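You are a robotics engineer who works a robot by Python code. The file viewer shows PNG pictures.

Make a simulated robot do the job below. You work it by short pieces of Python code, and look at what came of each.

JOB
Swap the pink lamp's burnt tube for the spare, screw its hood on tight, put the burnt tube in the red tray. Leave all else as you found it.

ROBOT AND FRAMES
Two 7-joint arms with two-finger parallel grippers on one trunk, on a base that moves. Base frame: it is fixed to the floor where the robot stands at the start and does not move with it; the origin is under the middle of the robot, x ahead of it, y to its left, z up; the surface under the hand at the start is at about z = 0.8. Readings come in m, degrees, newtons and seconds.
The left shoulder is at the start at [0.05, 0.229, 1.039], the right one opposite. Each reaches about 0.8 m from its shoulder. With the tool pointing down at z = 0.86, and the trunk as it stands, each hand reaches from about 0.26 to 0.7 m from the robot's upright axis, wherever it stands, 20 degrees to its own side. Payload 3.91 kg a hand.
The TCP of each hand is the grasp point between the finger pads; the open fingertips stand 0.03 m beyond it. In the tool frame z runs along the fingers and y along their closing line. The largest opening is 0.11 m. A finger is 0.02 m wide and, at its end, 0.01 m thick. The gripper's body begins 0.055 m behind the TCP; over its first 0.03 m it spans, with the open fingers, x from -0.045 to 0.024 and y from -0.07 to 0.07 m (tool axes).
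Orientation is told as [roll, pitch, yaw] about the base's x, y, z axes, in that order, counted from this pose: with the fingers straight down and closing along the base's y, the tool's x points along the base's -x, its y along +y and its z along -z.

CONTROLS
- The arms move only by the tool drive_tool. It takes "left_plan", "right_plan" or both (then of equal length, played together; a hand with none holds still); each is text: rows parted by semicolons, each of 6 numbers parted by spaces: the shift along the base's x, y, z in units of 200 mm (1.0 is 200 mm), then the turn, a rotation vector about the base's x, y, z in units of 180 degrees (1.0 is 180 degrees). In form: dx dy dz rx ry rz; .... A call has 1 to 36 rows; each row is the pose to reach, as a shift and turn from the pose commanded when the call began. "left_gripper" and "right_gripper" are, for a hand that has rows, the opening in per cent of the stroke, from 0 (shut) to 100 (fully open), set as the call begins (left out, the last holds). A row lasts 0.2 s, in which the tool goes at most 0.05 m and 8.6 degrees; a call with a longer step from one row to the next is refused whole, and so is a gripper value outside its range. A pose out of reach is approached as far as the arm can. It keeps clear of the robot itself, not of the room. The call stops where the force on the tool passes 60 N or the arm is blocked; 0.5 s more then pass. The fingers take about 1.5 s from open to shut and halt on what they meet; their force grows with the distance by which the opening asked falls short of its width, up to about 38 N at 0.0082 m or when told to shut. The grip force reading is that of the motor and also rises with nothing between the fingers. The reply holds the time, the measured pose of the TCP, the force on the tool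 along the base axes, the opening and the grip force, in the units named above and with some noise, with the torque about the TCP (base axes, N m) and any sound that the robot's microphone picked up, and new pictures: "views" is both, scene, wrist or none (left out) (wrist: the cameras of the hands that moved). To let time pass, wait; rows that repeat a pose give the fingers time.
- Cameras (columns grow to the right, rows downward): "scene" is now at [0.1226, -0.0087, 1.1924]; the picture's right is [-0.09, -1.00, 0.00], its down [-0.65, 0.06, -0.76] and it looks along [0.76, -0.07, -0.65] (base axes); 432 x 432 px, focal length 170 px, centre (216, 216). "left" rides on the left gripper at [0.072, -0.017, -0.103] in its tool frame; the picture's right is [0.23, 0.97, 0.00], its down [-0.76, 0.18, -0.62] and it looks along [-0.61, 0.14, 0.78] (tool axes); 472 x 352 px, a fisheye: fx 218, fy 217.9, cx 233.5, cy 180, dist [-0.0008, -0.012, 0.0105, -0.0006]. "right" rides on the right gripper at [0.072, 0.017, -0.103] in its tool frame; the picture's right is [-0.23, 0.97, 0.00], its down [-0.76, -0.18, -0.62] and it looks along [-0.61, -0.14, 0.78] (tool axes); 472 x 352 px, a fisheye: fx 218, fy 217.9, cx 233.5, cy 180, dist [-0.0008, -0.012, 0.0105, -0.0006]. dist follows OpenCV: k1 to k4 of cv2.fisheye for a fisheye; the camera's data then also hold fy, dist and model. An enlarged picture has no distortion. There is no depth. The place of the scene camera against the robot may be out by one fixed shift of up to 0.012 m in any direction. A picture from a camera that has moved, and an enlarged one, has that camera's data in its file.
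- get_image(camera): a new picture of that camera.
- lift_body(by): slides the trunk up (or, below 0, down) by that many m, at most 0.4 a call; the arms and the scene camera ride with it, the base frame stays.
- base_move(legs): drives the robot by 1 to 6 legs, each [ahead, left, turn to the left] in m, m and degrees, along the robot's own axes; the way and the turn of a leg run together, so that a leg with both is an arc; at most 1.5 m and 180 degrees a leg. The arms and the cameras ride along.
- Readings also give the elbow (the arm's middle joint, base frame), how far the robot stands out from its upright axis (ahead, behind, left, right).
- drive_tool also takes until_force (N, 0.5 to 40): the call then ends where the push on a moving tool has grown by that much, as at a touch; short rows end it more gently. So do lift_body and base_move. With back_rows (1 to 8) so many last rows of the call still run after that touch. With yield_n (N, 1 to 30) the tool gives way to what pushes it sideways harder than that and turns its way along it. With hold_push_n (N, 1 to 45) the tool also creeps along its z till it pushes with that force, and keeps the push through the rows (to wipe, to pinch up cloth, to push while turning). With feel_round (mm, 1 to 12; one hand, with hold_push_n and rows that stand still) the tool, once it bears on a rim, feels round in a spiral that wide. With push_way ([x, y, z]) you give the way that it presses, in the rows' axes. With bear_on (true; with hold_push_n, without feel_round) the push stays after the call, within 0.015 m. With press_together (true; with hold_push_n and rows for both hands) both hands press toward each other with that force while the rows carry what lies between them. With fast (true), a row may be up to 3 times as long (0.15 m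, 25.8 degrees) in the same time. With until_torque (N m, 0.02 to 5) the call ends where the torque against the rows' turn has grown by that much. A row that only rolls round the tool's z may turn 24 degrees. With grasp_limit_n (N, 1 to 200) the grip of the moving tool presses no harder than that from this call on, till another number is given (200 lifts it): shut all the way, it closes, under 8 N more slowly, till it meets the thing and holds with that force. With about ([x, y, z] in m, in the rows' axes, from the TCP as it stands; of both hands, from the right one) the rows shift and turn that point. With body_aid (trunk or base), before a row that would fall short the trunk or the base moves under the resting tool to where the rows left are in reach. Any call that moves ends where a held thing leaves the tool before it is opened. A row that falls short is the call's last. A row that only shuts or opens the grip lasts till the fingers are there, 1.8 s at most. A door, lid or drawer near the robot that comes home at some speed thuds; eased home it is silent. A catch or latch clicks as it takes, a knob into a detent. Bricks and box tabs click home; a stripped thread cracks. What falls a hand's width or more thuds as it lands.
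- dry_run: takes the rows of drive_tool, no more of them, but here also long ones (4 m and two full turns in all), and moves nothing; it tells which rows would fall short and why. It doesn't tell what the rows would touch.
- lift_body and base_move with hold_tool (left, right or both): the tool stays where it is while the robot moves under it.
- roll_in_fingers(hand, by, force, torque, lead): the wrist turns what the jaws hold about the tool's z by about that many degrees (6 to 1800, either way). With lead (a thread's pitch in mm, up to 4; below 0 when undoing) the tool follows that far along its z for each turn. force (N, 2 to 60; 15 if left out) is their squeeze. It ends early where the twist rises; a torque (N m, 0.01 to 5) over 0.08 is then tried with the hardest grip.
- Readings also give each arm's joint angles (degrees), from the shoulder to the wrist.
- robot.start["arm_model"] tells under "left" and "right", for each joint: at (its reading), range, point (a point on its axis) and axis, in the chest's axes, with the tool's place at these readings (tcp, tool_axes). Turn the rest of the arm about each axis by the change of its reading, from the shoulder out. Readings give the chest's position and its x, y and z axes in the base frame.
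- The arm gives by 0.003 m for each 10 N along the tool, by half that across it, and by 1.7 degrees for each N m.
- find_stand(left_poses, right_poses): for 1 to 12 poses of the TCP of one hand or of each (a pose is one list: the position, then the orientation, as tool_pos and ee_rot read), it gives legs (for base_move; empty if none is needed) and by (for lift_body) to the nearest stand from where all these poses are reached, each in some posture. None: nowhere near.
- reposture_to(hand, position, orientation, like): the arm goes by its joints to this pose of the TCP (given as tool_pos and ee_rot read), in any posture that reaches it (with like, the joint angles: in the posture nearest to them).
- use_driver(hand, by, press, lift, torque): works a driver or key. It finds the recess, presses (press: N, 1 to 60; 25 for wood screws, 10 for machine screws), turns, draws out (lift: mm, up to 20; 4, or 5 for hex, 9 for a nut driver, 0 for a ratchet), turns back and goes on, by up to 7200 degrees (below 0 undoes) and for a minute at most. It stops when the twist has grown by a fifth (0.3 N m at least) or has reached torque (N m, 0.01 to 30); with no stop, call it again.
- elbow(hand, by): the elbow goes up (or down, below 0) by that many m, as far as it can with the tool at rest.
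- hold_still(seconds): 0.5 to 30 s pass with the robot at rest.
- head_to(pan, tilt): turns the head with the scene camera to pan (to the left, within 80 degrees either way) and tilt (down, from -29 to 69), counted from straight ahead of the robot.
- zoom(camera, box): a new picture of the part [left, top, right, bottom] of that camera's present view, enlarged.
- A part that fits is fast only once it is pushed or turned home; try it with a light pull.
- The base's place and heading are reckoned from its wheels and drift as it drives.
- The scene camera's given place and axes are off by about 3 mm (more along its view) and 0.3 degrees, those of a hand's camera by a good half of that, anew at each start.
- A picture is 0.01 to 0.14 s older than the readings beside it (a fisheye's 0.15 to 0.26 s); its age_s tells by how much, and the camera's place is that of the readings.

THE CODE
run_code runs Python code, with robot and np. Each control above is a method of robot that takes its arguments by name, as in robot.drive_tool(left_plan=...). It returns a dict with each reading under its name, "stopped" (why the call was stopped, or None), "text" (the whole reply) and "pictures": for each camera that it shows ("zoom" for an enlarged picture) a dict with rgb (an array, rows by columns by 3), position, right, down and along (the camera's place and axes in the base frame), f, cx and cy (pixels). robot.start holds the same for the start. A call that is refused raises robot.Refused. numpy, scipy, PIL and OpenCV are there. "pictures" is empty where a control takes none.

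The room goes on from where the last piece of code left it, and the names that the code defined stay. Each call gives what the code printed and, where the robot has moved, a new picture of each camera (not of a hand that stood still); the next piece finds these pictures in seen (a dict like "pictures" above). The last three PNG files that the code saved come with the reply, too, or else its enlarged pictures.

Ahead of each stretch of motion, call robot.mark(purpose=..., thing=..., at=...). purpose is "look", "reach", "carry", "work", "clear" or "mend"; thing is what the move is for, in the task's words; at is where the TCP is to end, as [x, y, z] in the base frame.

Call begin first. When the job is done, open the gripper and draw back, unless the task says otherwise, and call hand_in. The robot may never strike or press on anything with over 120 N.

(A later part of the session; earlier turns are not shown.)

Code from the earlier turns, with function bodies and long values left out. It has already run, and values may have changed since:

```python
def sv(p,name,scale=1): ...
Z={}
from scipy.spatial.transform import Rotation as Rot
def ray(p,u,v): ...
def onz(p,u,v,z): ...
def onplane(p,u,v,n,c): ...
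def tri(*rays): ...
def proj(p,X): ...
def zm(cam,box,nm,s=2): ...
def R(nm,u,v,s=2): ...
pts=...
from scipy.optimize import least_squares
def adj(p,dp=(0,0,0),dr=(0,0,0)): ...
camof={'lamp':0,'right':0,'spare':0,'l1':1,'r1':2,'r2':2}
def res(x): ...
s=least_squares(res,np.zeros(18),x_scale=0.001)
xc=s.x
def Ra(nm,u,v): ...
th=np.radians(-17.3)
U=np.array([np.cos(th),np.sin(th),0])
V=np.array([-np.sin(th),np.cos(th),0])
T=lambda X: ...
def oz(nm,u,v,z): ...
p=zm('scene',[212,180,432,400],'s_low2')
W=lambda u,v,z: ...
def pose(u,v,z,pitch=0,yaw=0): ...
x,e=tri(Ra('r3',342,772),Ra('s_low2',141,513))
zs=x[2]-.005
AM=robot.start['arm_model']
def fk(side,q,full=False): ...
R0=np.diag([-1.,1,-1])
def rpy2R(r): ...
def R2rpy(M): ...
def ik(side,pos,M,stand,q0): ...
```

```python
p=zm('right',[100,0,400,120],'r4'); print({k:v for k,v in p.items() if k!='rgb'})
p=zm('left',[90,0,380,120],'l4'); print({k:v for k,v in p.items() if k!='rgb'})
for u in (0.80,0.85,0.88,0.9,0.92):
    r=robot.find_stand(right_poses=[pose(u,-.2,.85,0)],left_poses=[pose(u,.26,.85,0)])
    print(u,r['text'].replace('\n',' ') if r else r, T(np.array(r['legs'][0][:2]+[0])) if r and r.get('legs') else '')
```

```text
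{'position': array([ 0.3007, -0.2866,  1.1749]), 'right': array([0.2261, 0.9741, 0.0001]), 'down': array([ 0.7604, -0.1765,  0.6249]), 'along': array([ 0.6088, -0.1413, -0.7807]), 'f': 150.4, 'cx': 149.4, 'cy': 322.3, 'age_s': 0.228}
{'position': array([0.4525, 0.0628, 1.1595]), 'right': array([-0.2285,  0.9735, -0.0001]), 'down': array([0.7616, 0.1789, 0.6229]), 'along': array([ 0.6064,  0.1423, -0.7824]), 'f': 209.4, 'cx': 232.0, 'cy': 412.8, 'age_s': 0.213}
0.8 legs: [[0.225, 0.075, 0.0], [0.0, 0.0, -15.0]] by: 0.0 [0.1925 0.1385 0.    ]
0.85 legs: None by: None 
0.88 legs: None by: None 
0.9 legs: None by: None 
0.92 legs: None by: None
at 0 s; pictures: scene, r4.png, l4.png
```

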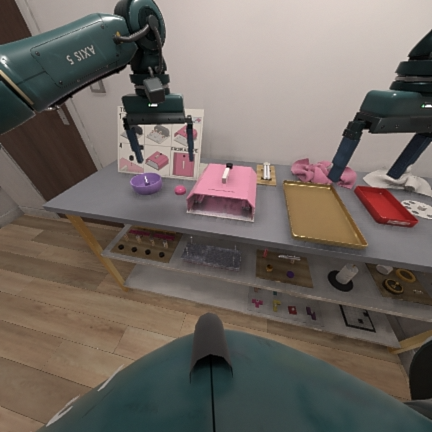

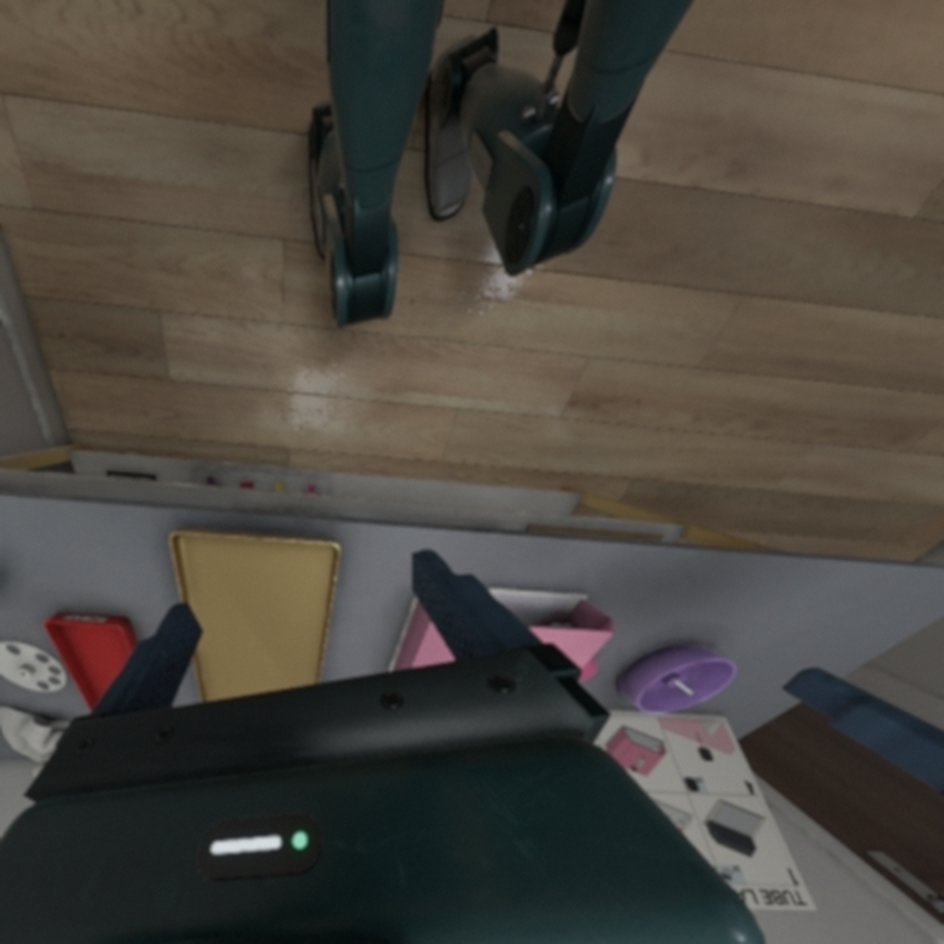

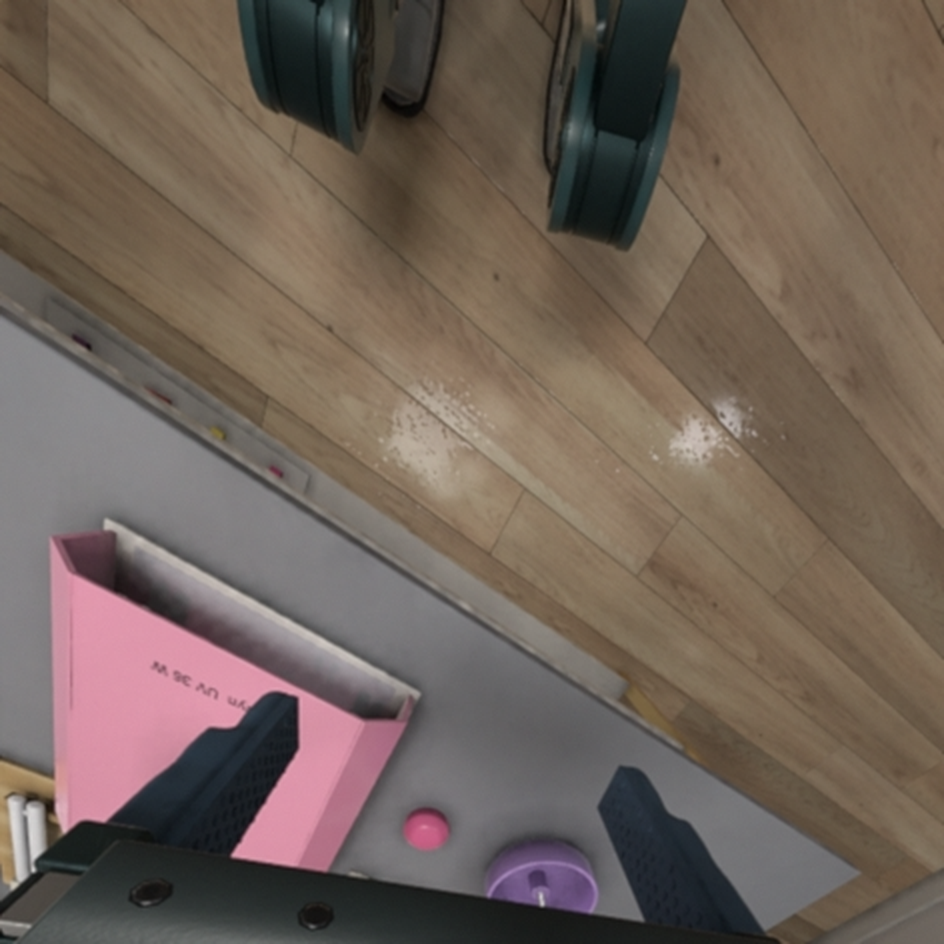

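```python
camof.update(r4=2,l4=1)
print(tri(Ra('r4',390,316),Ra('l4',358,151)),tri(Ra('r4',340,325),Ra('l4',268,108)))
qR=np.array(AM['right']['at']);qL=np.array(AM['left']['at'])
for stand in [(0.21,0,0,1.039),(0.225,0.04,0,1.039),(0.225,0.04,0,1.09),(0.22,0.04,6,1.039)]:
    H=Rot.from_euler('z',stand[2],degrees=True).as_matrix()
    print('stand',stand,'knee',T(H@np.array([.225,-.195,0])+[stand[0],stand[1],0]))
    for nm,sd,ps in [('nut','right',pose(.765,.112,.926)),('nut+60','right',pose(.765,.112,.926,0,60)),('nutup','right',pose(.765,.112,1.0)),('tray','right',pose(.6,-.2,.835)),('tubeL','right',pose(.71,.197,.855,-22)),('tubeR','right',pose(.71,.03,.855,-22)),
      ('red','right',pose(.79,-.467,.83,-22)),('spare','right',pose(.958,-.05,.845,-22)),('spareup','right',pose(.958,-.05,.9,-22)),('handle','left',pose(.677,.112,.926)),('handleup','left',pose(.677,.112,1.04)),('steady','left',pose(.56,.2,.84,-20))]:
        q,e=ik(sd,ps[:3],rpy2R(ps[3:]),stand,qR if sd=='right' else qL); print('  ',nm,np.round(q),round(e,2))
```

```text
(array([ 0.2189, -0.1029,  0.4111]), [0.0023279994467022016, 0.002327999446702157]) (array([ 0.2118, -0.1897,  0.4073]), [6.066697758194163e-05, 6.066697758190493e-05])
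stand (0.21, 0, 0, 1.039) knee [ 0.4733 -0.0568  0.    ]
   nut [ -63.  144.   66.   91.  -69.   76. -113.] 71.89
   nut+60 [ -63.  144.   67.   93.  -71.   76. -169.] 73.24
   nutup [ -63.  144.   77.   87.  -69.   87. -113.] 71.76
   tray [  -5.  118.  -13.  131.  -79.   59. -127.] 0.0
   tubeL [-63. 144.  62. 114. -98.  60. -85.] 126.21
   tubeR [-59. 144.  50. 114. -98.  62. -86.] 0.0
   red [  26.   96.  -39.   81.  -90.   55. -169.] 34.86
   spare [ -63.  144.   38.   71.  -73.   45. -136.] 59.83
   spareup [ -63.  144.   46.   66.  -73.   54. -139.] 45.74
   handle [  99.   -5.  -87.   65.  -83.   95. -126.] 0.0
   handleup [ 110.   -9.  -82.   53.  -77.  106. -132.] 0.0
   steady [  87.   25.  -92.  122. -113.   85.  -99.] 0.0
stand (0.225, 0.04, 0, 1.039) knee [ 0.4757 -0.0142  0.    ]
   nut [ -63.  144.   65.   89.  -68.   79. -116.] 39.13
   nut+60 [ -63.  144.   66.   92.  -71.   79. -169.] 45.55
   nutup [ -63.  144.   76.   84.  -69.   91. -116.] 39.24
   tray [ -38.   74.   42.  129.  -98.  100. -135.] 0.0
   tubeL [-63. 144.  61. 114. -98.  62. -85.] 90.69
   tubeR [-50. 141.  38. 119. -97.  55. -88.] 0.0
   red [  28.   97.  -44.   79.  -90.   53. -169.] 57.81
   spare [ -63.  144.   34.   67.  -66.   44. -143.] 40.49
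   spareup [ -63.  144.   42.   62.  -68.   54. -146.] 26.07
   handle [  99.  -12.  -87.   60.  -83.   95. -125.] 0.0
   handleup [ 111.  -17.  -81.   46.  -77.  105. -131.] 0.0
   steady [  88.   17.  -92.  119. -113.   87.  -94.] 0.0
stand (0.225, 0.04, 0, 1.09) knee [ 0.4757 -0.0142  0.    ]
   nut [ -63.  144.   57.   92.  -69.   70. -116.] 46.74
   nut+60 [ -63.  144.   58.   95.  -72.   70. -169.] 51.2
   nutup [ -63.  144.   68.   87.  -68.   83. -116.] 37.75
   tray [ -43.   75.   36.  127. -104.   90. -135.] 0.0
   tubeL [ -63.  144.   54.  115. -102.   55.  -82.] 107.35
   tubeR [ -60.  140.   41.  118. -108.   55.  -82.] 0.0
   red [  15.   95.  -38.   77.  -90.   45. -169.] 55.63
   spare [ -63.  144.   28.   72.  -67.   36. -139.] 60.63
   spareup [ -63.  144.   34.   67.  -66.   45. -143.] 39.18
   handle [  94.  -12.  -91.   62.  -86.   91. -124.] 0.0
   handleup [ 106.  -14.  -84.   54.  -79.  101. -127.] 0.0
   steady [  82.   17.  -96.  118. -121.   84.  -94.] 0.0
stand (0.22, 0.04, 6, 1.039) knee [0.4819 0.0135 0.    ]
   nut [ -63.  144.   62.   84.  -67.   82. -116.] 0.0
   nut+60 [ -63.  142.   64.   89.  -70.   82. -169.] 21.3
   nutup [ -62.  144.   74.   79.  -69.   95. -116.] 0.0
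   tray [ -45.   63.   54.  131. -100.  107. -138.] 0.0
   tubeL [-63. 144.  59. 112. -98.  66. -82.] 55.15
   tubeR [ -46.  132.   35.  123. -100.   59.  -86.] 0.0
   red [  59.  104.  -76.   81.  -90.   51. -169.] 61.73
   spare [ -63.  144.   25.   61.  -56.   44. -148.] 7.64
   spareup [ -61.  143.   32.   57.  -59.   54. -150.] 0.0
   handle [ 101.  -20.  -90.   52.  -79.   93. -131.] 6.66
   handleup [ 116.  -20.  -90.   46.  -66.   98. -135.] 19.85
   steady [  88.   11.  -92.  114. -112.   85.  -99.] 0.0
at 0 s; pictures: none, as the robot has not moved
```

```python
qN=np.array([85.,25,-70,80,-80,95,-125])
for stand in [(0.21,0,0,1.039),(0.21,-0.03,0,1.039),(0.21,0,4,1.039),(0.21,0.0,4,1.09)]:
    H=Rot.from_euler('z',stand[2],degrees=True).as_matrix()
    print('stand',stand,'knee',T(H@np.array([.22,-.195,0])+[stand[0],stand[1],0]))
    for nm,sd,ps in [('nut','right',pose(.765,.112,.926)),('nut+60','right',pose(.765,.112,.926,0,60)),('nut-60','right',pose(.765,.112,.926,0,-60)),('nutup','right',pose(.765,.112,1.0)),('tray','right',pose(.7,-.2,.835)),('tubeL','right',pose(.71,.197,.855,-22)),('tubeR','right',pose(.71,.03,.855,-22)),
      ('red','right',pose(.79,-.467,.83,-22)),('spare','right',pose(.958,-.05,.845,-22)),('spareup','right',pose(.958,-.05,.9,-22)),('handle','left',pose(.677,.112,.926)),('handleup','left',pose(.677,.112,1.04)),('steady','left',pose(.56,.2,.84,-20))]:
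        q,e=ik(sd,ps[:3],rpy2R(ps[3:]),stand,qN); print('  ',nm,np.round(q),round(e,2),'elbow z',round(fk(sd,q,True)[2][3][2]+stand[3],3))
```

```text
stand (0.21, 0, 0, 1.039) knee [ 0.4685 -0.0583  0.    ]
   nut [  92.   22.  -79.   71.  -92.  102. -114.] 0.0 elbow z 1.055
   nut+60 [  94.   24.  -82.   75.  -90.  100. -169.] 16.9 elbow z 1.062
   nut-60 [ 92.  22. -78.  71. -92. 102. -54.] 0.0 elbow z 1.053
   nutup [ 100.   19.  -77.   65.  -88.  109. -116.] 0.0 elbow z 1.094
   tray [  76.   79.  -77.  109.  -93.   90. -133.] 0.0 elbow z 1.024
   tubeL [  86.   14.  -86.   88. -116.   93.  -90.] 0.0 elbow z 1.018
   tubeR [  79.   44.  -79.  114. -117.   94.  -96.] 0.0 elbow z 1.0
   red [  26.   96.  -39.   81.  -90.   55. -169.] 34.86 elbow z 1.062
   spare [  86.   31.  -85.   46. -107.   72. -146.] 0.0 elbow z 1.022
   spareup [  91.   30.  -84.   45. -106.   77. -147.] 0.0 elbow z 1.048
   handle [  94.   -6.  -81.   65.  -90.  100. -126.] 0.0 elbow z 1.065
   handleup [ 106.  -10.  -75.   53.  -84.  109. -131.] 0.0 elbow z 1.129
   steady [  79.   25.  -84.  122. -117.   92. -103.] 0.0 elbow z 0.986
stand (0.21, -0.03, 0, 1.039) knee [ 0.4775 -0.0869  0.    ]
   nut [  93.   18.  -80.   68.  -92.  101. -112.] 0.0 elbow z 1.057
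   nut+60 [  94.   19.  -82.   71.  -90.  100. -169.] 10.55 elbow z 1.063
   nut-60 [ 92.  18. -79.  68. -92. 102. -52.] 0.0 elbow z 1.055
   nutup [ 100.   15.  -77.   62.  -88.  108. -114.] 0.0 elbow z 1.097
   tray [  76.   76.  -76.  112.  -93.   91. -128.] 0.0 elbow z 1.021
   tubeL [  87.    9.  -87.   83. -116.   93.  -89.] 0.0 elbow z 1.021
   tubeR [  80.   39.  -80.  113. -118.   96.  -93.] 0.0 elbow z 1.0
   red [  38.   96.  -49.   84.  -90.   57. -169.] 17.57 elbow z 1.059
   spare [  86.   29.  -85.   47. -108.   72. -142.] 0.0 elbow z 1.022
   spareup [  91.   28.  -84.   47. -106.   78. -143.] 0.0 elbow z 1.048
   handle [  94.    0.  -80.   72.  -90.  100. -125.] 0.0 elbow z 1.062
   handleup [ 105.   -4.  -75.   61.  -83.  110. -129.] 0.0 elbow z 1.126
   steady [  78.   31.  -82.  126. -117.   92. -105.] 0.0 elbow z 0.984
stand (0.21, 0, 4, 1.039) knee [ 0.4763 -0.0393  0.    ]
   nut [  92.   29.  -78.   76.  -92.  103. -111.] 0.0 elbow z 1.051
   nut+60 [  93.   30.  -81.   78.  -90.  101. -169.] 7.64 elbow z 1.057
   nut-60 [ 91.  29. -77.  76. -92. 103. -51.] 0.0 elbow z 1.049
   nutup [  99.   26.  -76.   71.  -88.  110. -113.] 0.0 elbow z 1.089
   tray [  76.   86.  -78.  112.  -92.   89. -133.] 0.0 elbow z 1.033
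   tubeL [  85.   19.  -85.   92. -117.   95.  -88.] 0.0 elbow z 1.014
   tubeR [  78.   50.  -78.  118. -117.   95.  -94.] 0.0 elbow z 1.0
   red [  57.  101.  -71.   83.  -90.   55. -169.] 37.2 elbow z 1.065
   spare [  85.   39.  -83.   53. -108.   73. -143.] 0.0 elbow z 1.019
   spareup [  90.   39.  -82.   53. -107.   79. -144.] 0.0 elbow z 1.044
   handle [  95.  -12.  -81.   59.  -90.   99. -130.] 0.0 elbow z 1.068
   handleup [ 108.  -16.  -75.   46.  -84.  109. -136.] 0.0 elbow z 1.132
   steady [  80.   21.  -85.  119. -117.   91. -105.] 0.0 elbow z 0.989
stand (0.21, 0.0, 4, 1.09) knee [ 0.4763 -0.0393  0.    ]
   nut [  87.   30.  -80.   78.  -95.   98. -111.] 0.0 elbow z 1.077
   nut+60 [  91.   31.  -87.   79.  -90.   93. -169.] 6.23 elbow z 1.097
   nut-60 [ 86.  29. -78.  78. -96.  99. -51.] 0.0 elbow z 1.072
   nutup [  94.   28.  -77.   75.  -91.  105. -112.] 0.0 elbow z 1.113
   tray [  71.   85.  -82.  110.  -95.   80. -133.] 0.0 elbow z 1.077
   tubeL [  79.   19.  -87.   91. -122.   91.  -87.] 0.0 elbow z 1.036
   tubeR [  72.   50.  -81.  117. -124.   90.  -93.] 0.0 elbow z 1.028
   red [  58.   98.  -79.   81.  -90.   47. -169.] 35.21 elbow z 1.105
   spare [  80.   38.  -84.   51. -109.   67. -142.] 0.0 elbow z 1.049
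   spareup [  85.   39.  -83.   53. -108.   73. -143.] 0.0 elbow z 1.072
   handle [  90.  -11.  -84.   61.  -93.   95. -129.] 0.0 elbow z 1.091
   handleup [ 102.  -14.  -78.   54.  -86.  104. -132.] 0.0 elbow z 1.154
   steady [  74.   21.  -89.  117. -125.   87. -106.] 0.0 elbow z 1.009
at 0 s; pictures: none, as the robot has not moved
```

```python
robot.mark(purpose="reach",thing="pink lamp's hood nut",at=[0.582,-0.318,1.07])
r=robot.base_move(legs=[[0.21,-0.015,0]]); print(r['text']); last=r
p=r['pictures']['scene']; print({k:v for k,v in p.items() if k!='rgb'})
```

```text
time: 1.9
left_tool_pos: [0.7332, 0.0684, 1.0558]
left_ee_rot: [0.0, 0.1, 0.1]
left_ft_force: [0.1, -0.4, 0.3]
left_ft_torque: [0.01, 0.01, -0.01]
left_opening: 0.11
left_grip_force: 0.0
left_joint angles: [109.9, 15.1, -83.0, 63.7, -77.5, 109.1, -128.0]
left_elbow: [0.5418, 0.2774, 1.143]
right_tool_pos: [0.5829, -0.314, 1.0713]
right_ee_rot: [0.0, 0.0, 0.1]
right_ft_force: [-0.3, -0.2, -0.4]
right_ft_torque: [-0.02, 0.03, 0.03]
right_opening: 0.11
right_grip_force: 0.0
right_joint angles: [-14.3, 130.3, 34.7, 105.8, -48.4, 92.2, -145.8]
right_elbow: [0.3289, -0.4692, 1.2358]
trunk travel left (down, up): [-0.259, 0.244]
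robot x, y, heading: [0.212, -0.0143, 0.3]
stands out: [0.573, 0.295, 0.357, 0.533]
chest position: [0.2078, -0.0137, 1.0387]
chest axes: [[1.0, 0.002, -0.0004], [-0.002, 1.0, 0.0], [0.0004, 0.0, 1.0]]
head pan, tilt: [-5.3, 40.6]
{'position': array([ 0.3309, -0.0217,  1.1924]), 'right': array([-0.0908, -0.9959,  0.0001]), 'down': array([-0.6487,  0.0591, -0.7587]), 'along': array([ 0.7556, -0.0689, -0.6514]), 'f': 169.9, 'cx': 216.0, 'cy': 216.0, 'age_s': 0.049}
at 2 s; pictures: scene, right, left
```

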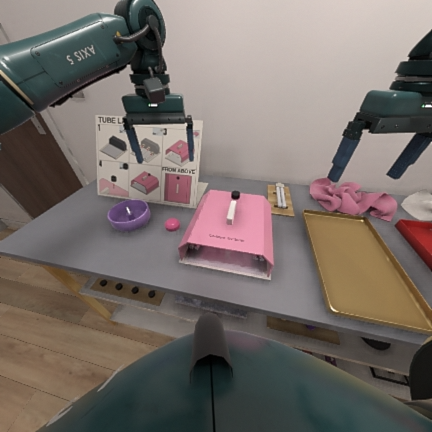

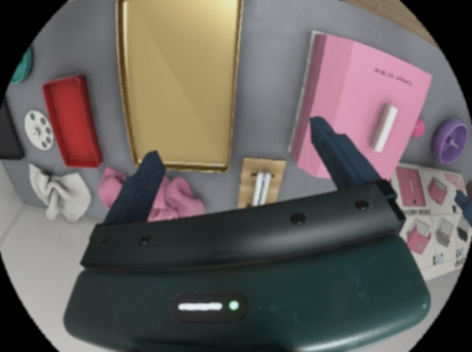

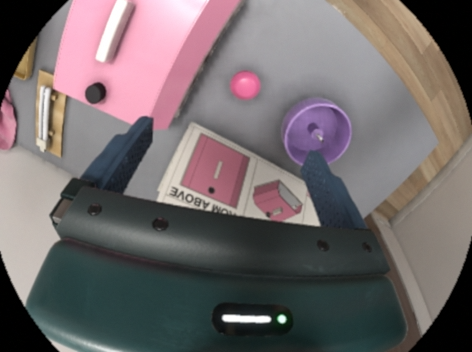

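```python
zm('scene',[172,180,280,288],'s2');zm('left',[30,0,200,165],'l5');zm('right',[285,25,445,185],'r5')
camof.update(s2=0,l5=1,r5=2)
```

```text
at 2 s; pictures: s2.png, l5.png, r5.png
```

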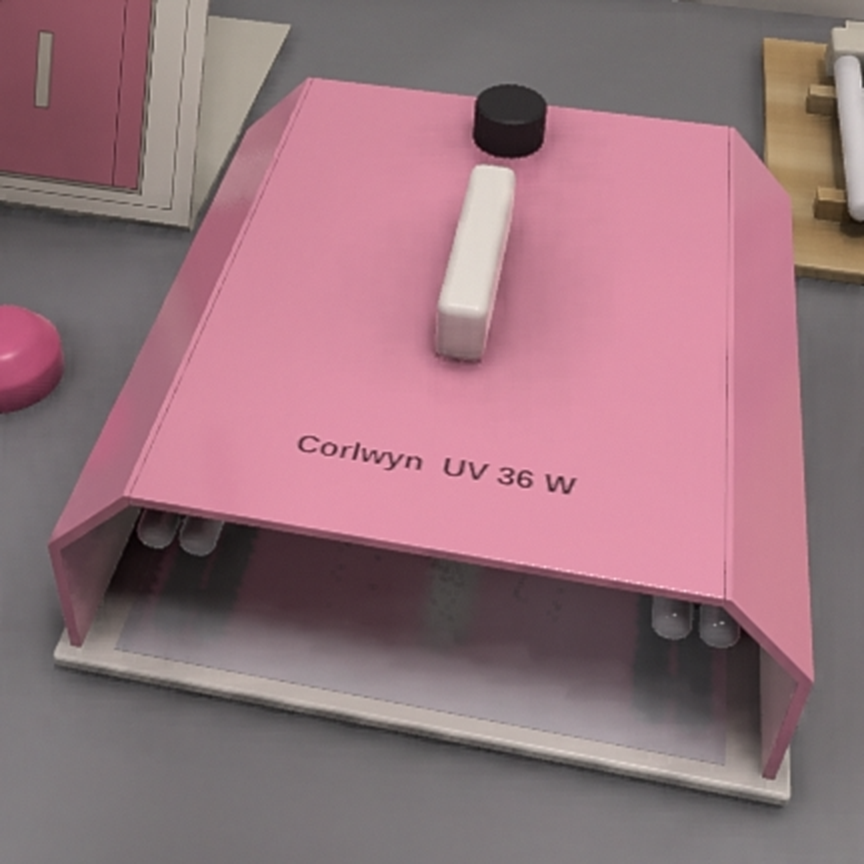

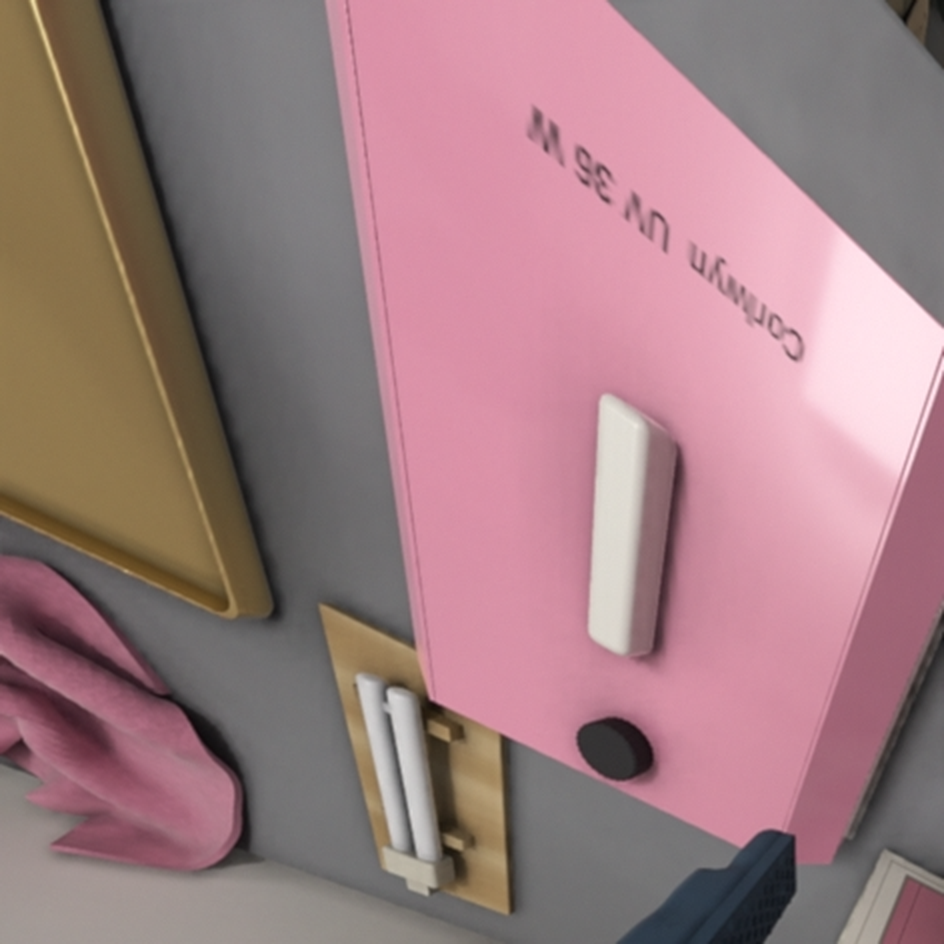

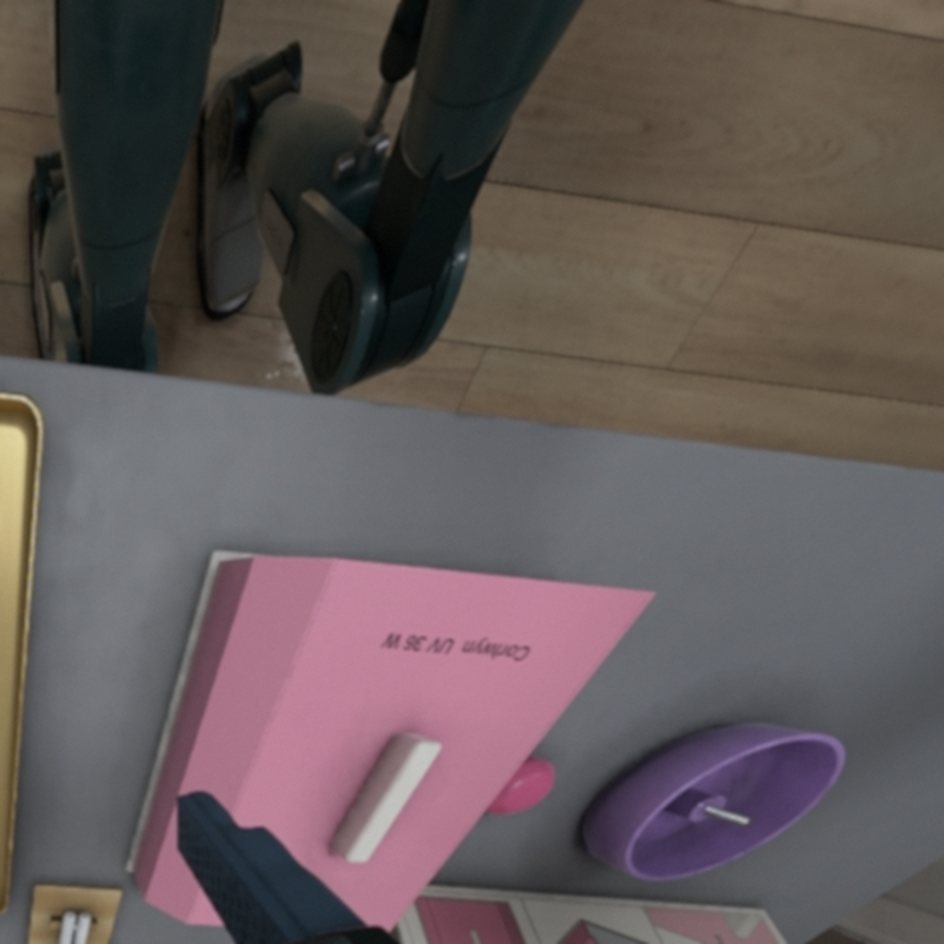

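```python
zm('scene',[92,108,208,224],'s3');zm('left',[20,60,120,160],'l6');zm('scene',[220,165,296,241],'s4')
camof.update(s3=0,l6=1,s4=0)
```

```text
at 2 s; pictures: s3.png, l6.png, s4.png
```

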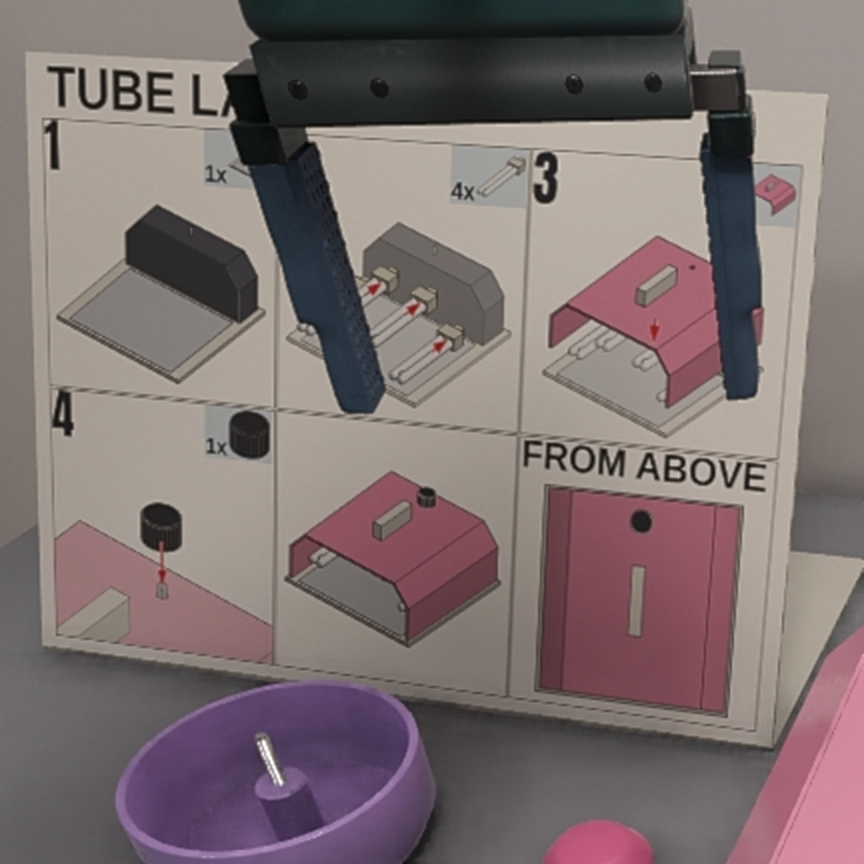

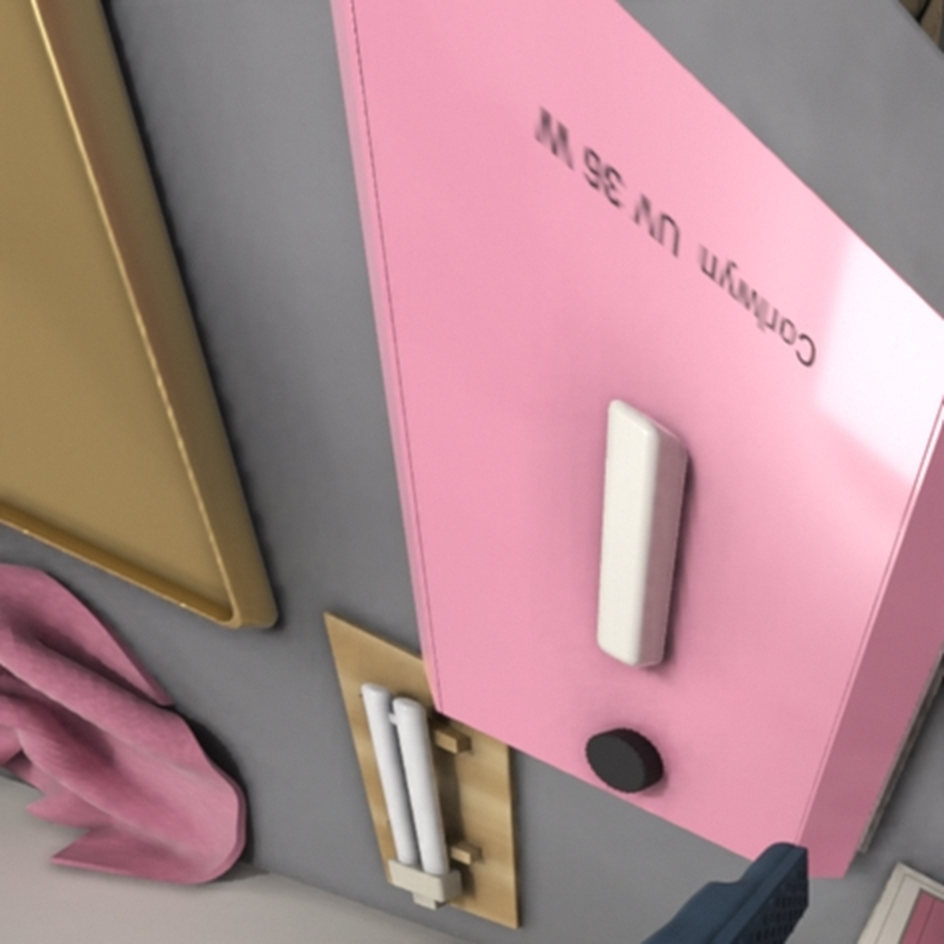

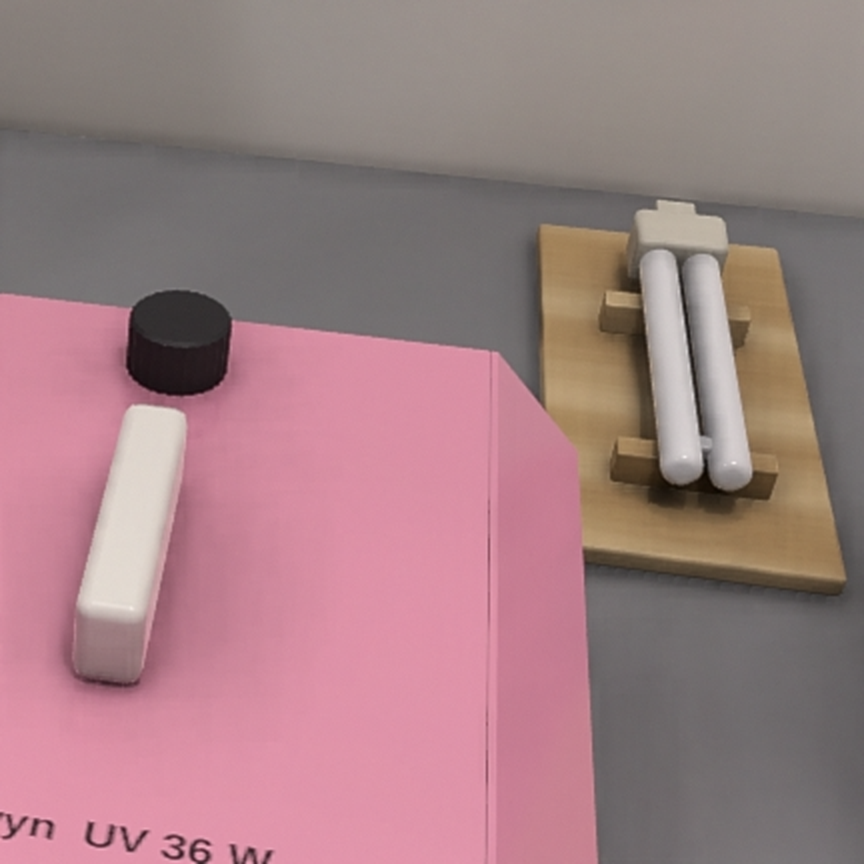

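```python
pts2={
'base FL top':[('lamp',66,632),('l1',885,541),('r1',697,307),('s2',55,652)],
'base FR top':[('lamp',750,728),('l1',378,261),('s2',789,795),('r5',214,552)],
'hood FL top':[('lamp',140,436),('l1',792,586),('r1',783,431),('s2',127,497),('r5',655,591)],
'hood FR top':[('lamp',683,499),('l1',326,347),('s2',730,598),('r5',336,559)],
'hood FL sh':[('lamp',66,500),('l1',863,588),('r1',787,389),('s2',49,544)],
'hood FR sh':[('lamp',760,585),('l1',293,290),('s2',813,681),('r5',254,556)],
'hood BR top':[('lamp',724,176),('s2',734,128),('s4',498,353),('l5',429,699)],
'hood BR sh':[('lamp',781,245),('s2',792,199),('s4',577,449),('r5',189,922)],
'hood BL top':[('lamp',305,138),('s2',307,78)],
'hood BL sh':[('s2',247,126),('l5',832,864)],
'board FR':[('spare',600,678),('l1',190,641),('s4',845,580),('l5',319,603),('r5',34,885)],
'board BL':[('spare',232,284),('s4',540,225),('l5',511,913)],
'nut top':[('lamp',503,146),('s2',511,103),('s4',180,319),('l5',608,748.5)],
'handle F top':[('lamp',448,287),('s2',462,308),('s4',110,606),('l5',619,402),('r5',430,741)],
'handle B top':[('lamp',485,185),('s2',495,167),('s4',157,407),('l5',609,646),('r5',356,861)],
'cap BL':[('spare',354,245),('s4',634,210),('l5',440,888)],
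'cap BR':[('spare',477,252),('s4',726,217),('l5',385,869)],
'cap FL':[('spare',352,281),('s4',634,243),('l5',437,866)],
'cap FR':[('spare',479,288),('s4',730,250),('l5',381,847)],
'key B':[('spare',414,237),('s4',676,201),('l5',417,892)],
}
old={'lamp','l1','r1','spare','right','r2','mid'}
def adjc(p,x):
    B=np.c_[p['right'],p['down'],p['along']]
    return adj(p,B@x[:3],B@x[3:6])
def cam(nm,x=None):
    x=XC if x is None else x
    c=camof[nm]; q=adjc(Z[nm],x[6*c:6*c+6])
    if nm in old:
        M=Rot.from_rotvec([0,0,x[20]]).as_matrix(); q=adj(q,M@q['position']-q['position']+[x[18],x[19],0],[0,0,x[20]])
    return q
def res2(x):
    out=[]
    for k,l in pts2.items():
        rs=[ray(cam(a[0],x),a[1]/2,a[2]/2) for a in l]; X,e=tri(*rs)
        for o,d in rs: out+=list(np.cross(X-o,d)/0.0006)
    sig=np.array([.007]*3+[.005]*3+([.0015]*3+[.003]*3)*2+[.005,.005,.005])
    return np.r_[out,x/sig]
s=least_squares(res2,np.zeros(21),x_scale=0.001,loss='soft_l1'); XC=s.x; print(XC[:18].reshape(3,6),XC[18:],s.cost)
def Ra(nm,u,v,s=2): return ray(cam(nm),u/s,v/s)
P3={}
for k,l in pts2.items():
    x,e=tri(*[Ra(*a) for a in l]); P3[k]=x; print(k,x,T(x),np.round(np.array(e)*1000,1))
for a,b in [('hood FL top','hood BL top'),('hood FR top','hood BR top'),('hood FR sh','hood BR sh'),('hood FL sh','hood BL sh')]:
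    d=P3[b]-P3[a]; print(np.degrees(np.arctan2(d[1],d[0])),np.linalg.norm(d))
```

```text
[[-0.0015  0.0019 -0.0075 -0.0032 -0.0018 -0.0034]
 [-0.0018 -0.0004  0.0002  0.0004  0.0003 -0.0006]
 [ 0.0017  0.0001 -0.0003  0.0019  0.0002  0.0023]] [ 0.0015 -0.0003 -0.0003] 144.9145885477534
base FL top [0.5935 0.0554 0.8094] [0.5502 0.2294 0.8094] [0.4 0.1 0.3 0.5]
base FR top [ 0.5232 -0.1709  0.8103] [ 0.5503 -0.0075  0.8103] [0.7 0.7 0.3 0.7]
hood FL top [0.5875 0.0224 0.8931] [0.5543 0.1961 0.8931] [0.6 1.1 1.2 0.7 0.7]
hood FR top [ 0.537  -0.141   0.8934] [0.5546 0.0251 0.8934] [0.5 0.3 0.1 0.3]
hood FL sh [0.5962 0.0498 0.8634] [0.5544 0.2249 0.8634] [0.1 0.4 0.3 0.5]
hood FR sh [ 0.5285 -0.1677  0.8645] [ 0.5545 -0.003   0.8645] [0.6 0.4 0.8 0.4]
hood BR top [ 0.7552 -0.2089  0.894 ] [0.7832 0.0252 0.894 ] [0.2 0.2 0.2 0.5]
hood BR sh [ 0.7293 -0.2211  0.8867] [0.762  0.0058 0.8867] [10.5  8.   6.6 25.1]
hood BL top [ 0.8068 -0.0437  0.8935] [0.7833 0.1983 0.8935] [0.1 0.1]
hood BL sh [ 0.8152 -0.0169  0.8651] [0.7833 0.2263 0.8651] [0.8 0.8]
board FR [ 0.7446 -0.3307  0.8101] [ 0.8092 -0.0943  0.8101] [0.8 1.1 0.8 0.2 2. ]
board BL [ 0.9543 -0.3014  0.8125] [ 1.0008 -0.004   0.8125] [0.2 0.7 0.9]
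nut top [ 0.7539 -0.118   0.9107] [0.7549 0.1115 0.9107] [0.2 0.7 0.2 0.8]
handle F top [ 0.6335 -0.0816  0.9158] [0.6291 0.1105 0.9158] [0.4 0.8 1.3 0.5 1.9]
handle B top [ 0.7077 -0.104   0.9154] [0.7066 0.1112 0.9154] [1.  0.2 0.4 1.  1. ]
cap BL [ 0.9199 -0.3205  0.838 ] [ 0.9736 -0.0324  0.838 ] [0.2 0.5 0.6]
cap BR [ 0.9092 -0.3501  0.8399] [ 0.9722 -0.0639  0.8399] [0.3 0.4 0.1]
cap FL [ 0.8994 -0.3137  0.8373] [ 0.952  -0.032   0.8373] [0.3 0.3 0.1]
cap FR [ 0.8906 -0.3448  0.8383] [ 0.9529 -0.0643  0.8383] [0.2 0.1 0.2]
key B [ 0.9286 -0.3403  0.8362] [ 0.9878 -0.0487  0.8362] [0.5 0.2 0.5]
-16.765062121939877 0.22905836453205075
-17.282251255170028 0.2286075487704023
-14.876613851031243 0.2088804321859328
-16.93701523416961 0.22890131179892756
at 2 s; pictures: none, as the robot has not moved
```

```python
pts2['hood BR sh']=pts2['hood BR sh'][:3]
s=least_squares(res2,XC,x_scale=0.001,loss='soft_l1'); XC=s.x; print(XC[:18].reshape(3,6),XC[18:],s.cost)
for k,l in pts2.items():
    x,e=tri(*[Ra(*a) for a in l]); P3[k]=x
for k in ['nut top','handle F top','handle B top','hood FL top','hood FR top','hood BL top','hood BR top']: print(k,P3[k],T(P3[k]))
from scipy.spatial.transform import Slerp
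def cur(side,r=None):
    r=r or last
    return np.array(r[side+'_tool_pos'],float),rpy2R(r[side+'_ee_rot'])
def mkpath(side,wps,vmax=0.042,wmax=7.5,blend=0.03,n=None,start=None):
    """wps: [(pos,rpy or None)], rounded corners, eased speed. Returns list of (pos,R)."""
    p0,M0=start or cur(side); P=[p0];Ms=[M0]
    for p,o in wps:
        P.append(np.array(p,float)); Ms.append(Ms[-1] if o is None else (rpy2R(o) if np.ndim(o)==1 else o))
    P=np.array(P); RV=np.array([Rot.from_matrix(M@M0.T).as_rotvec() for M in Ms])
    k=vmax/np.radians(wmax); Q=np.c_[P,RV*k]
    dist=lambda a,b:max(np.linalg.norm((a-b)[:3]),np.linalg.norm((a-b)[3:]))
    D=[Q[0]]
    for i in range(1,len(Q)-1):
        la,lb=dist(Q[i],Q[i-1]),dist(Q[i],Q[i+1])
        a=Q[i]+(Q[i-1]-Q[i])*min(.5,blend/max(la,1e-9)); b=Q[i]+(Q[i+1]-Q[i])*min(.5,blend/max(lb,1e-9))
        D+=[(1-t)**2*a+2*t*(1-t)*Q[i]+t*t*b for t in np.linspace(0,1,12)]
    D=np.array(D+[Q[-1]]); S=np.r_[0,np.cumsum([dist(a,b) for a,b in zip(D[:-1],D[1:])])]
    def prof(n):
        w=np.array([min(1,(i+1)/2.2,(n-i)/2.6) for i in range(n)]); return w/w.sum()
    if n is None:
        n=1
        while prof(n).max()*S[-1]>vmax: n+=1
    ss=np.cumsum(prof(n))*S[-1]
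    out=np.array([np.interp(ss,S,D[:,j]) for j in range(6)]).T
    return np.c_[out[:,:3]-p0,out[:,3:]/k]
def txt(rows): return '; '.join(' '.join('%.5f'%a for a in np.r_[r[:3]/0.2,r[3:]/np.pi]) for r in np.atleast_2d(np.array(rows,float)))
def show(r,sides=('left','right')):
    print('t',r['time'],'stopped:',r['stopped'])
    for s in sides:
        print(' ',s,'T',T(np.array(r[s+'_tool_pos'])),'pos',r[s+'_tool_pos'],'rot',r[s+'_ee_rot'],'F(uvz)',np.round(T(np.array(r[s+'_ft_force'])),1),'tq',r[s+'_ft_torque'],'open',r[s+'_opening'],'grip',r[s+'_grip_force'],'q',r[s+'_joint angles'])
    for k in r:
        if k not in robot.start: print('  ',k,':',r[k])
def go(side,wps,open_=None,vmax=0.042,wmax=7.5,blend=0.03,hold=0,dry=False,**kw):
    global last
    rows=mkpath(side,wps,vmax,wmax,blend)
    if hold: rows=np.r_[rows,[rows[-1]]*hold]
    a={side+'_plan':txt(rows)}
    if dry: print(len(rows),robot.dry_run(**a)['text']); return
    if open_ is not None: a[side+'_gripper']=float(np.clip(open_/0.11*100,0,100))
    last=robot.drive_tool(**a,**kw); show(last,[side]); return last
def grip(side,open_,**kw):
    global last
    last=robot.drive_tool(**{side+'_plan':'0 0 0 0 0 0',side+'_gripper':float(np.clip(open_/0.11*100,0,100))},**kw); show(last,[side]); return last
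YAW=-17.1
stand=(0.2078,-0.0137,0.1,1.039)
NUT=P3['nut top'].copy()
q1,e=ik('right',[NUT[0],NUT[1],1.005],rpy2R([0,0,-62]),stand,qN); print(q1,e)
for t in np.linspace(0,1,11):
    q=qR+(q1-qR)*t; p,A,PP=fk('right',q,True); c=np.array([stand[0],stand[1],stand[3]]); print(round(t,1),T(p+c),np.round(R2rpy(A)),T(PP[3]+c))
go('left',[(W(.675,.335,1.05),[0,0,YAW])],dry=True)
```

```text
[[-0.0024  0.0034 -0.0096 -0.0041 -0.0018  0.    ]
 [-0.001  -0.0005  0.0012 -0.0003  0.0017  0.0003]
 [ 0.0006  0.0004 -0.0011  0.0016 -0.0007 -0.0002]] [-0.0003  0.0006 -0.0008] 32.68500981608384
nut top [ 0.7552 -0.1181  0.9074] [0.7562 0.1119 0.9074]
handle F top [ 0.6338 -0.0809  0.913 ] [0.6292 0.1112 0.913 ]
handle B top [ 0.7085 -0.1036  0.9126] [0.7072 0.1117 0.9126]
hood FL top [0.5872 0.0242 0.8906] [0.5534 0.1977 0.8906]
hood FR top [ 0.5363 -0.1406  0.89  ] [0.5539 0.0252 0.89  ]
hood BL top [ 0.8093 -0.0431  0.89  ] [0.7855 0.1995 0.89  ]
hood BR top [ 0.7567 -0.2099  0.8902] [0.7849 0.0246 0.8902]
[100.5328  17.9301 -77.2938  65.1468 -87.3505 108.6158 -69.1144] 0.00035067304022395293
0.0 [ 0.6488 -0.1286  1.0726] [ 0. -0.  0.] [ 0.4509 -0.3536  1.2378]
0.1 [ 0.6689 -0.2031  1.0779] [  8.  -3. -19.] [ 0.4225 -0.4023  1.1956]
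0.2 [ 0.6814 -0.259   1.0566] [ 17.   1. -35.] [ 0.4098 -0.4343  1.1399]
0.3 [ 0.6955 -0.2842  1.0169] [ 24.   9. -46.] [ 0.416  -0.4472  1.0797]
0.4 [ 0.715  -0.2739  0.9725] [ 26.  19. -52.] [ 0.4405 -0.4404  1.025 ]
0.5 [ 0.7379 -0.2309  0.937 ] [ 25.  27. -55.] [ 0.4793 -0.4151  0.9848]
0.6 [ 0.7584 -0.1644  0.9191] [ 21.  32. -56.] [ 0.5257 -0.3743  0.9654]
0.7 [ 0.7708 -0.0867  0.9204] [ 14.  32. -57.] [ 0.5711 -0.322   0.9699]
0.8 [ 0.7729 -0.0098  0.9378] [  7.  27. -58.] [ 0.6068 -0.2626  0.9972]
0.9 [0.7667 0.0575 0.9667] [  2.  16. -60.] [ 0.6256 -0.2008  1.0425]
1.0 [0.7563 0.1109 1.005 ] [  0.   0. -62.] [ 0.6229 -0.1406  1.0984]
4 every row is in reach
at 2 s; pictures: scene
```

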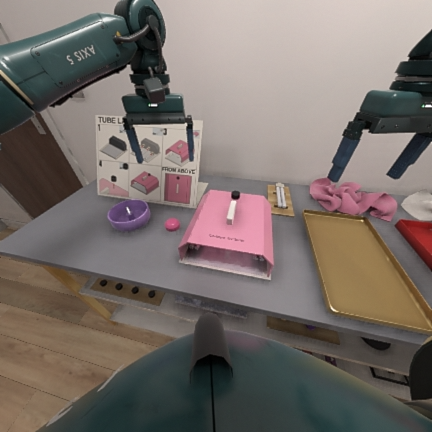

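```python
go('right',[([NUT[0],NUT[1],1.01],[0,0,-62])],dry=True)
for q0,z in [([120,25,-105,65,-60,110,-80],1.02),([110,25,-90,65,-70,110,-80],1.02),([135,25,-120,65,-50,110,-90],1.02)]:
    q1,e=ik('right',W(.745,.085,z),rpy2R([0,0,-62]),stand,np.array(q0,float)); print(q1,e)
    for t in np.linspace(0.2,1,9):
        q=qR+(q1-qR)*t; p,A,PP=fk('right',q,True); c=np.array([stand[0],stand[1],stand[3]]); print(round(t,1),T(p+c),np.round(R2rpy(A)),T(PP[3]+c))
```

```text
10 right hand would fall short: row 7, 8, 9, 10 (row 7: joint 1, 2 at its end (1 is at the shoulder); short by 0.013 m and 3.0 degrees; another posture of the arm reaches the last pose; with body_aid the robot looks for a place from which the rows are in reach)
[ 117.9806   22.9261 -104.2623   71.6027  -64.8634   95.627   -71.2055] 0.00017839378689242134
0.2 [ 0.6741 -0.2493  1.0526] [ 20.   3. -35.] [ 0.4033 -0.4351  1.1433]
0.3 [ 0.6869 -0.2642  1.0147] [ 28.  13. -44.] [ 0.4099 -0.4484  1.0848]
0.4 [ 0.7053 -0.2426  0.9765] [ 31.  23. -47.] [ 0.437  -0.4421  1.034 ]
0.5 [ 0.7249 -0.1909  0.9502] [ 31.  32. -47.] [ 0.4792 -0.4181  1.0008]
0.6 [ 0.7389 -0.1213  0.9411] [ 27.  37. -47.] [ 0.5276 -0.3798  0.9918]
0.7 [ 0.7437 -0.0486  0.9468] [ 19.  37. -49.] [ 0.5721 -0.3318  1.0092]
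0.8 [0.7417 0.0145 0.9622] [ 10.  30. -52.] [ 0.603 -0.279  1.05 ]
0.9 [0.7401 0.0597 0.9852] [  2.  17. -56.] [ 0.613  -0.2258  1.1074]
1.0 [0.7451 0.0841 1.02  ] [ -0.   0. -62.] [ 0.5982 -0.1756  1.1722]
[110.1949  23.8781 -90.9094  71.6025 -74.5436 102.6001 -68.5949] 0.00016002578840801005
0.2 [ 0.6746 -0.2517  1.0565] [ 18.   2. -35.] [ 0.4053 -0.4338  1.1451]
0.3 [ 0.6867 -0.2718  1.02  ] [ 25.  11. -45.] [ 0.4106 -0.4477  1.0875]
0.4 [ 0.7046 -0.2575  0.9811] [ 28.  20. -49.] [ 0.4351 -0.4429  1.0359]
0.5 [ 0.7251 -0.2129  0.9521] [ 28.  29. -51.] [ 0.4745 -0.4207  0.9996]
0.6 [ 0.7422 -0.1482  0.9398] [ 24.  34. -52.] [ 0.5212 -0.3841  0.9852]
0.7 [ 0.7512 -0.0762  0.944 ] [ 17.  34. -53.] [ 0.5663 -0.3369  0.9952]
0.8 [ 0.7516 -0.0086  0.9605] [  9.  28. -55.] [ 0.6008 -0.2838  1.0282]
0.9 [0.7478 0.0461 0.9857] [  2.  16. -58.] [ 0.6174 -0.2289  1.079 ]
1.0 [0.7451 0.0841 1.02  ] [ -0.   0. -62.] [ 0.6116 -0.1759  1.1394]
[ 126.647    19.6502 -119.8279   71.6021  -52.7911   87.9352  -75.8564] 0.00023951633537517392
0.2 [ 0.6732 -0.2457  1.0465] [ 23.   5. -34.] [ 0.4018 -0.4371  1.1389]
0.3 [ 0.687  -0.2527  1.0068] [ 32.  16. -42.] [ 0.4111 -0.4489  1.0786]
0.4 [ 0.7055 -0.2209  0.9697] [ 36.  27. -43.] [ 0.4422 -0.4397  1.0283]
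0.5 [ 0.7227 -0.1593  0.9471] [ 37.  36. -41.] [ 0.4883 -0.4121  0.9993]
0.6 [ 0.7314 -0.0837  0.9416] [ 32.  41. -40.] [ 0.5386 -0.3703  0.9979]
0.7 [ 0.7302 -0.011   0.9482] [ 22.  40. -43.] [ 0.5813 -0.3198  1.0248]
0.8 [0.7258 0.0451 0.961 ] [ 10.  33. -48.] [ 0.6062 -0.2661  1.0754]
0.9 [0.7289 0.0773 0.9814] [  2.  19. -54.] [ 0.606  -0.2138  1.1405]
1.0 [0.7451 0.0841 1.02  ] [ -0.   0. -62.] [ 0.5783 -0.1661  1.2088]
at 2 s; pictures: scene
```

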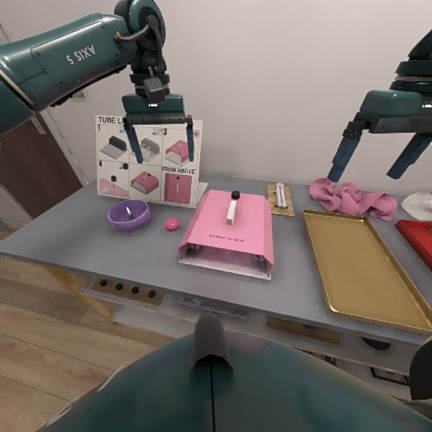

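```python
L=lambda X:[round(float(a),4) for a in X]
tgt=W(.675,.335,1.05)
robot.mark(purpose="reach",thing="hood (ready beside the lamp)",at=L(tgt))
go('left',[(tgt,[0,0,YAW])],open_=0.04)
tgt=W(.73,.03,1.04)
q1,e=ik('right',tgt,rpy2R([0,0,-55]),stand,np.array([108,30,-88,75,-75,105,-80.])); print(q1,e)
robot.mark(purpose="reach",thing="hood nut",at=L([NUT[0],NUT[1],.925]))
try:
    last=robot.reposture_to(hand='right',position=L(tgt),orientation=[0,0,-55],like=L(q1)); show(last)
    go('right',[([NUT[0],NUT[1],.975],[0,0,-62])],open_=0.046)
except robot.Refused as ex: print('refused',ex)
```

```text
t 3.0 stopped: None
  left T [0.6736 0.3342 1.0526] pos [0.7425, 0.1188, 1.0526] rot [-0.1, -0.1, -17.1] F(uvz) [-0.1 -0.7  1.5] tq [0.03, 0.01, 0.03] open 0.0407 grip 0.0 q [112.7, 21.7, -89.9, 65.6, -73.8, 106.1, -151.0]
   left joints allow a turn about the tool's z of : [20.0, -340.0]
[111.2815  33.4777 -87.178   81.049  -74.1879 106.8597 -74.515 ] 9.494951263373634e-05
t 8.2 stopped: None
  left T [0.6737 0.3343 1.0523] pos [0.7426, 0.1188, 1.0523] rot [-0.1, -0.1, -17.1] F(uvz) [-0.   0.7  0.1] tq [0.01, -0.01, 0.0] open 0.0407 grip 0.0 q [113.3, 21.6, -90.9, 65.4, -73.0, 105.6, -151.2]
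  right T [0.7307 0.03   1.0396] pos [0.7066, -0.1887, 1.0396] rot [0.1, -0.1, -55.0] F(uvz) [ 0.1  0.3 -0.1] tq [0.01, -0.01, 0.01] open 0.11 grip 0.1 q [110.6, 33.6, -86.0, 81.2, -74.9, 107.5, -74.3]
t 9.5 stopped: None
  right T [0.7562 0.1115 0.9744] pos [0.7552, -0.1184, 0.9744] rot [-0.2, 0.4, -62.1] F(uvz) [ 0.2 -1.1 -0.7] tq [-0.01, 0.01, 0.01] open 0.0459 grip 0.1 q [106.3, 20.1, -93.7, 68.4, -76.1, 97.5, -69.2]
   right joints allow a turn about the tool's z of : [260.0, -100.0]
at 9 s; pictures: scene, right, left
```

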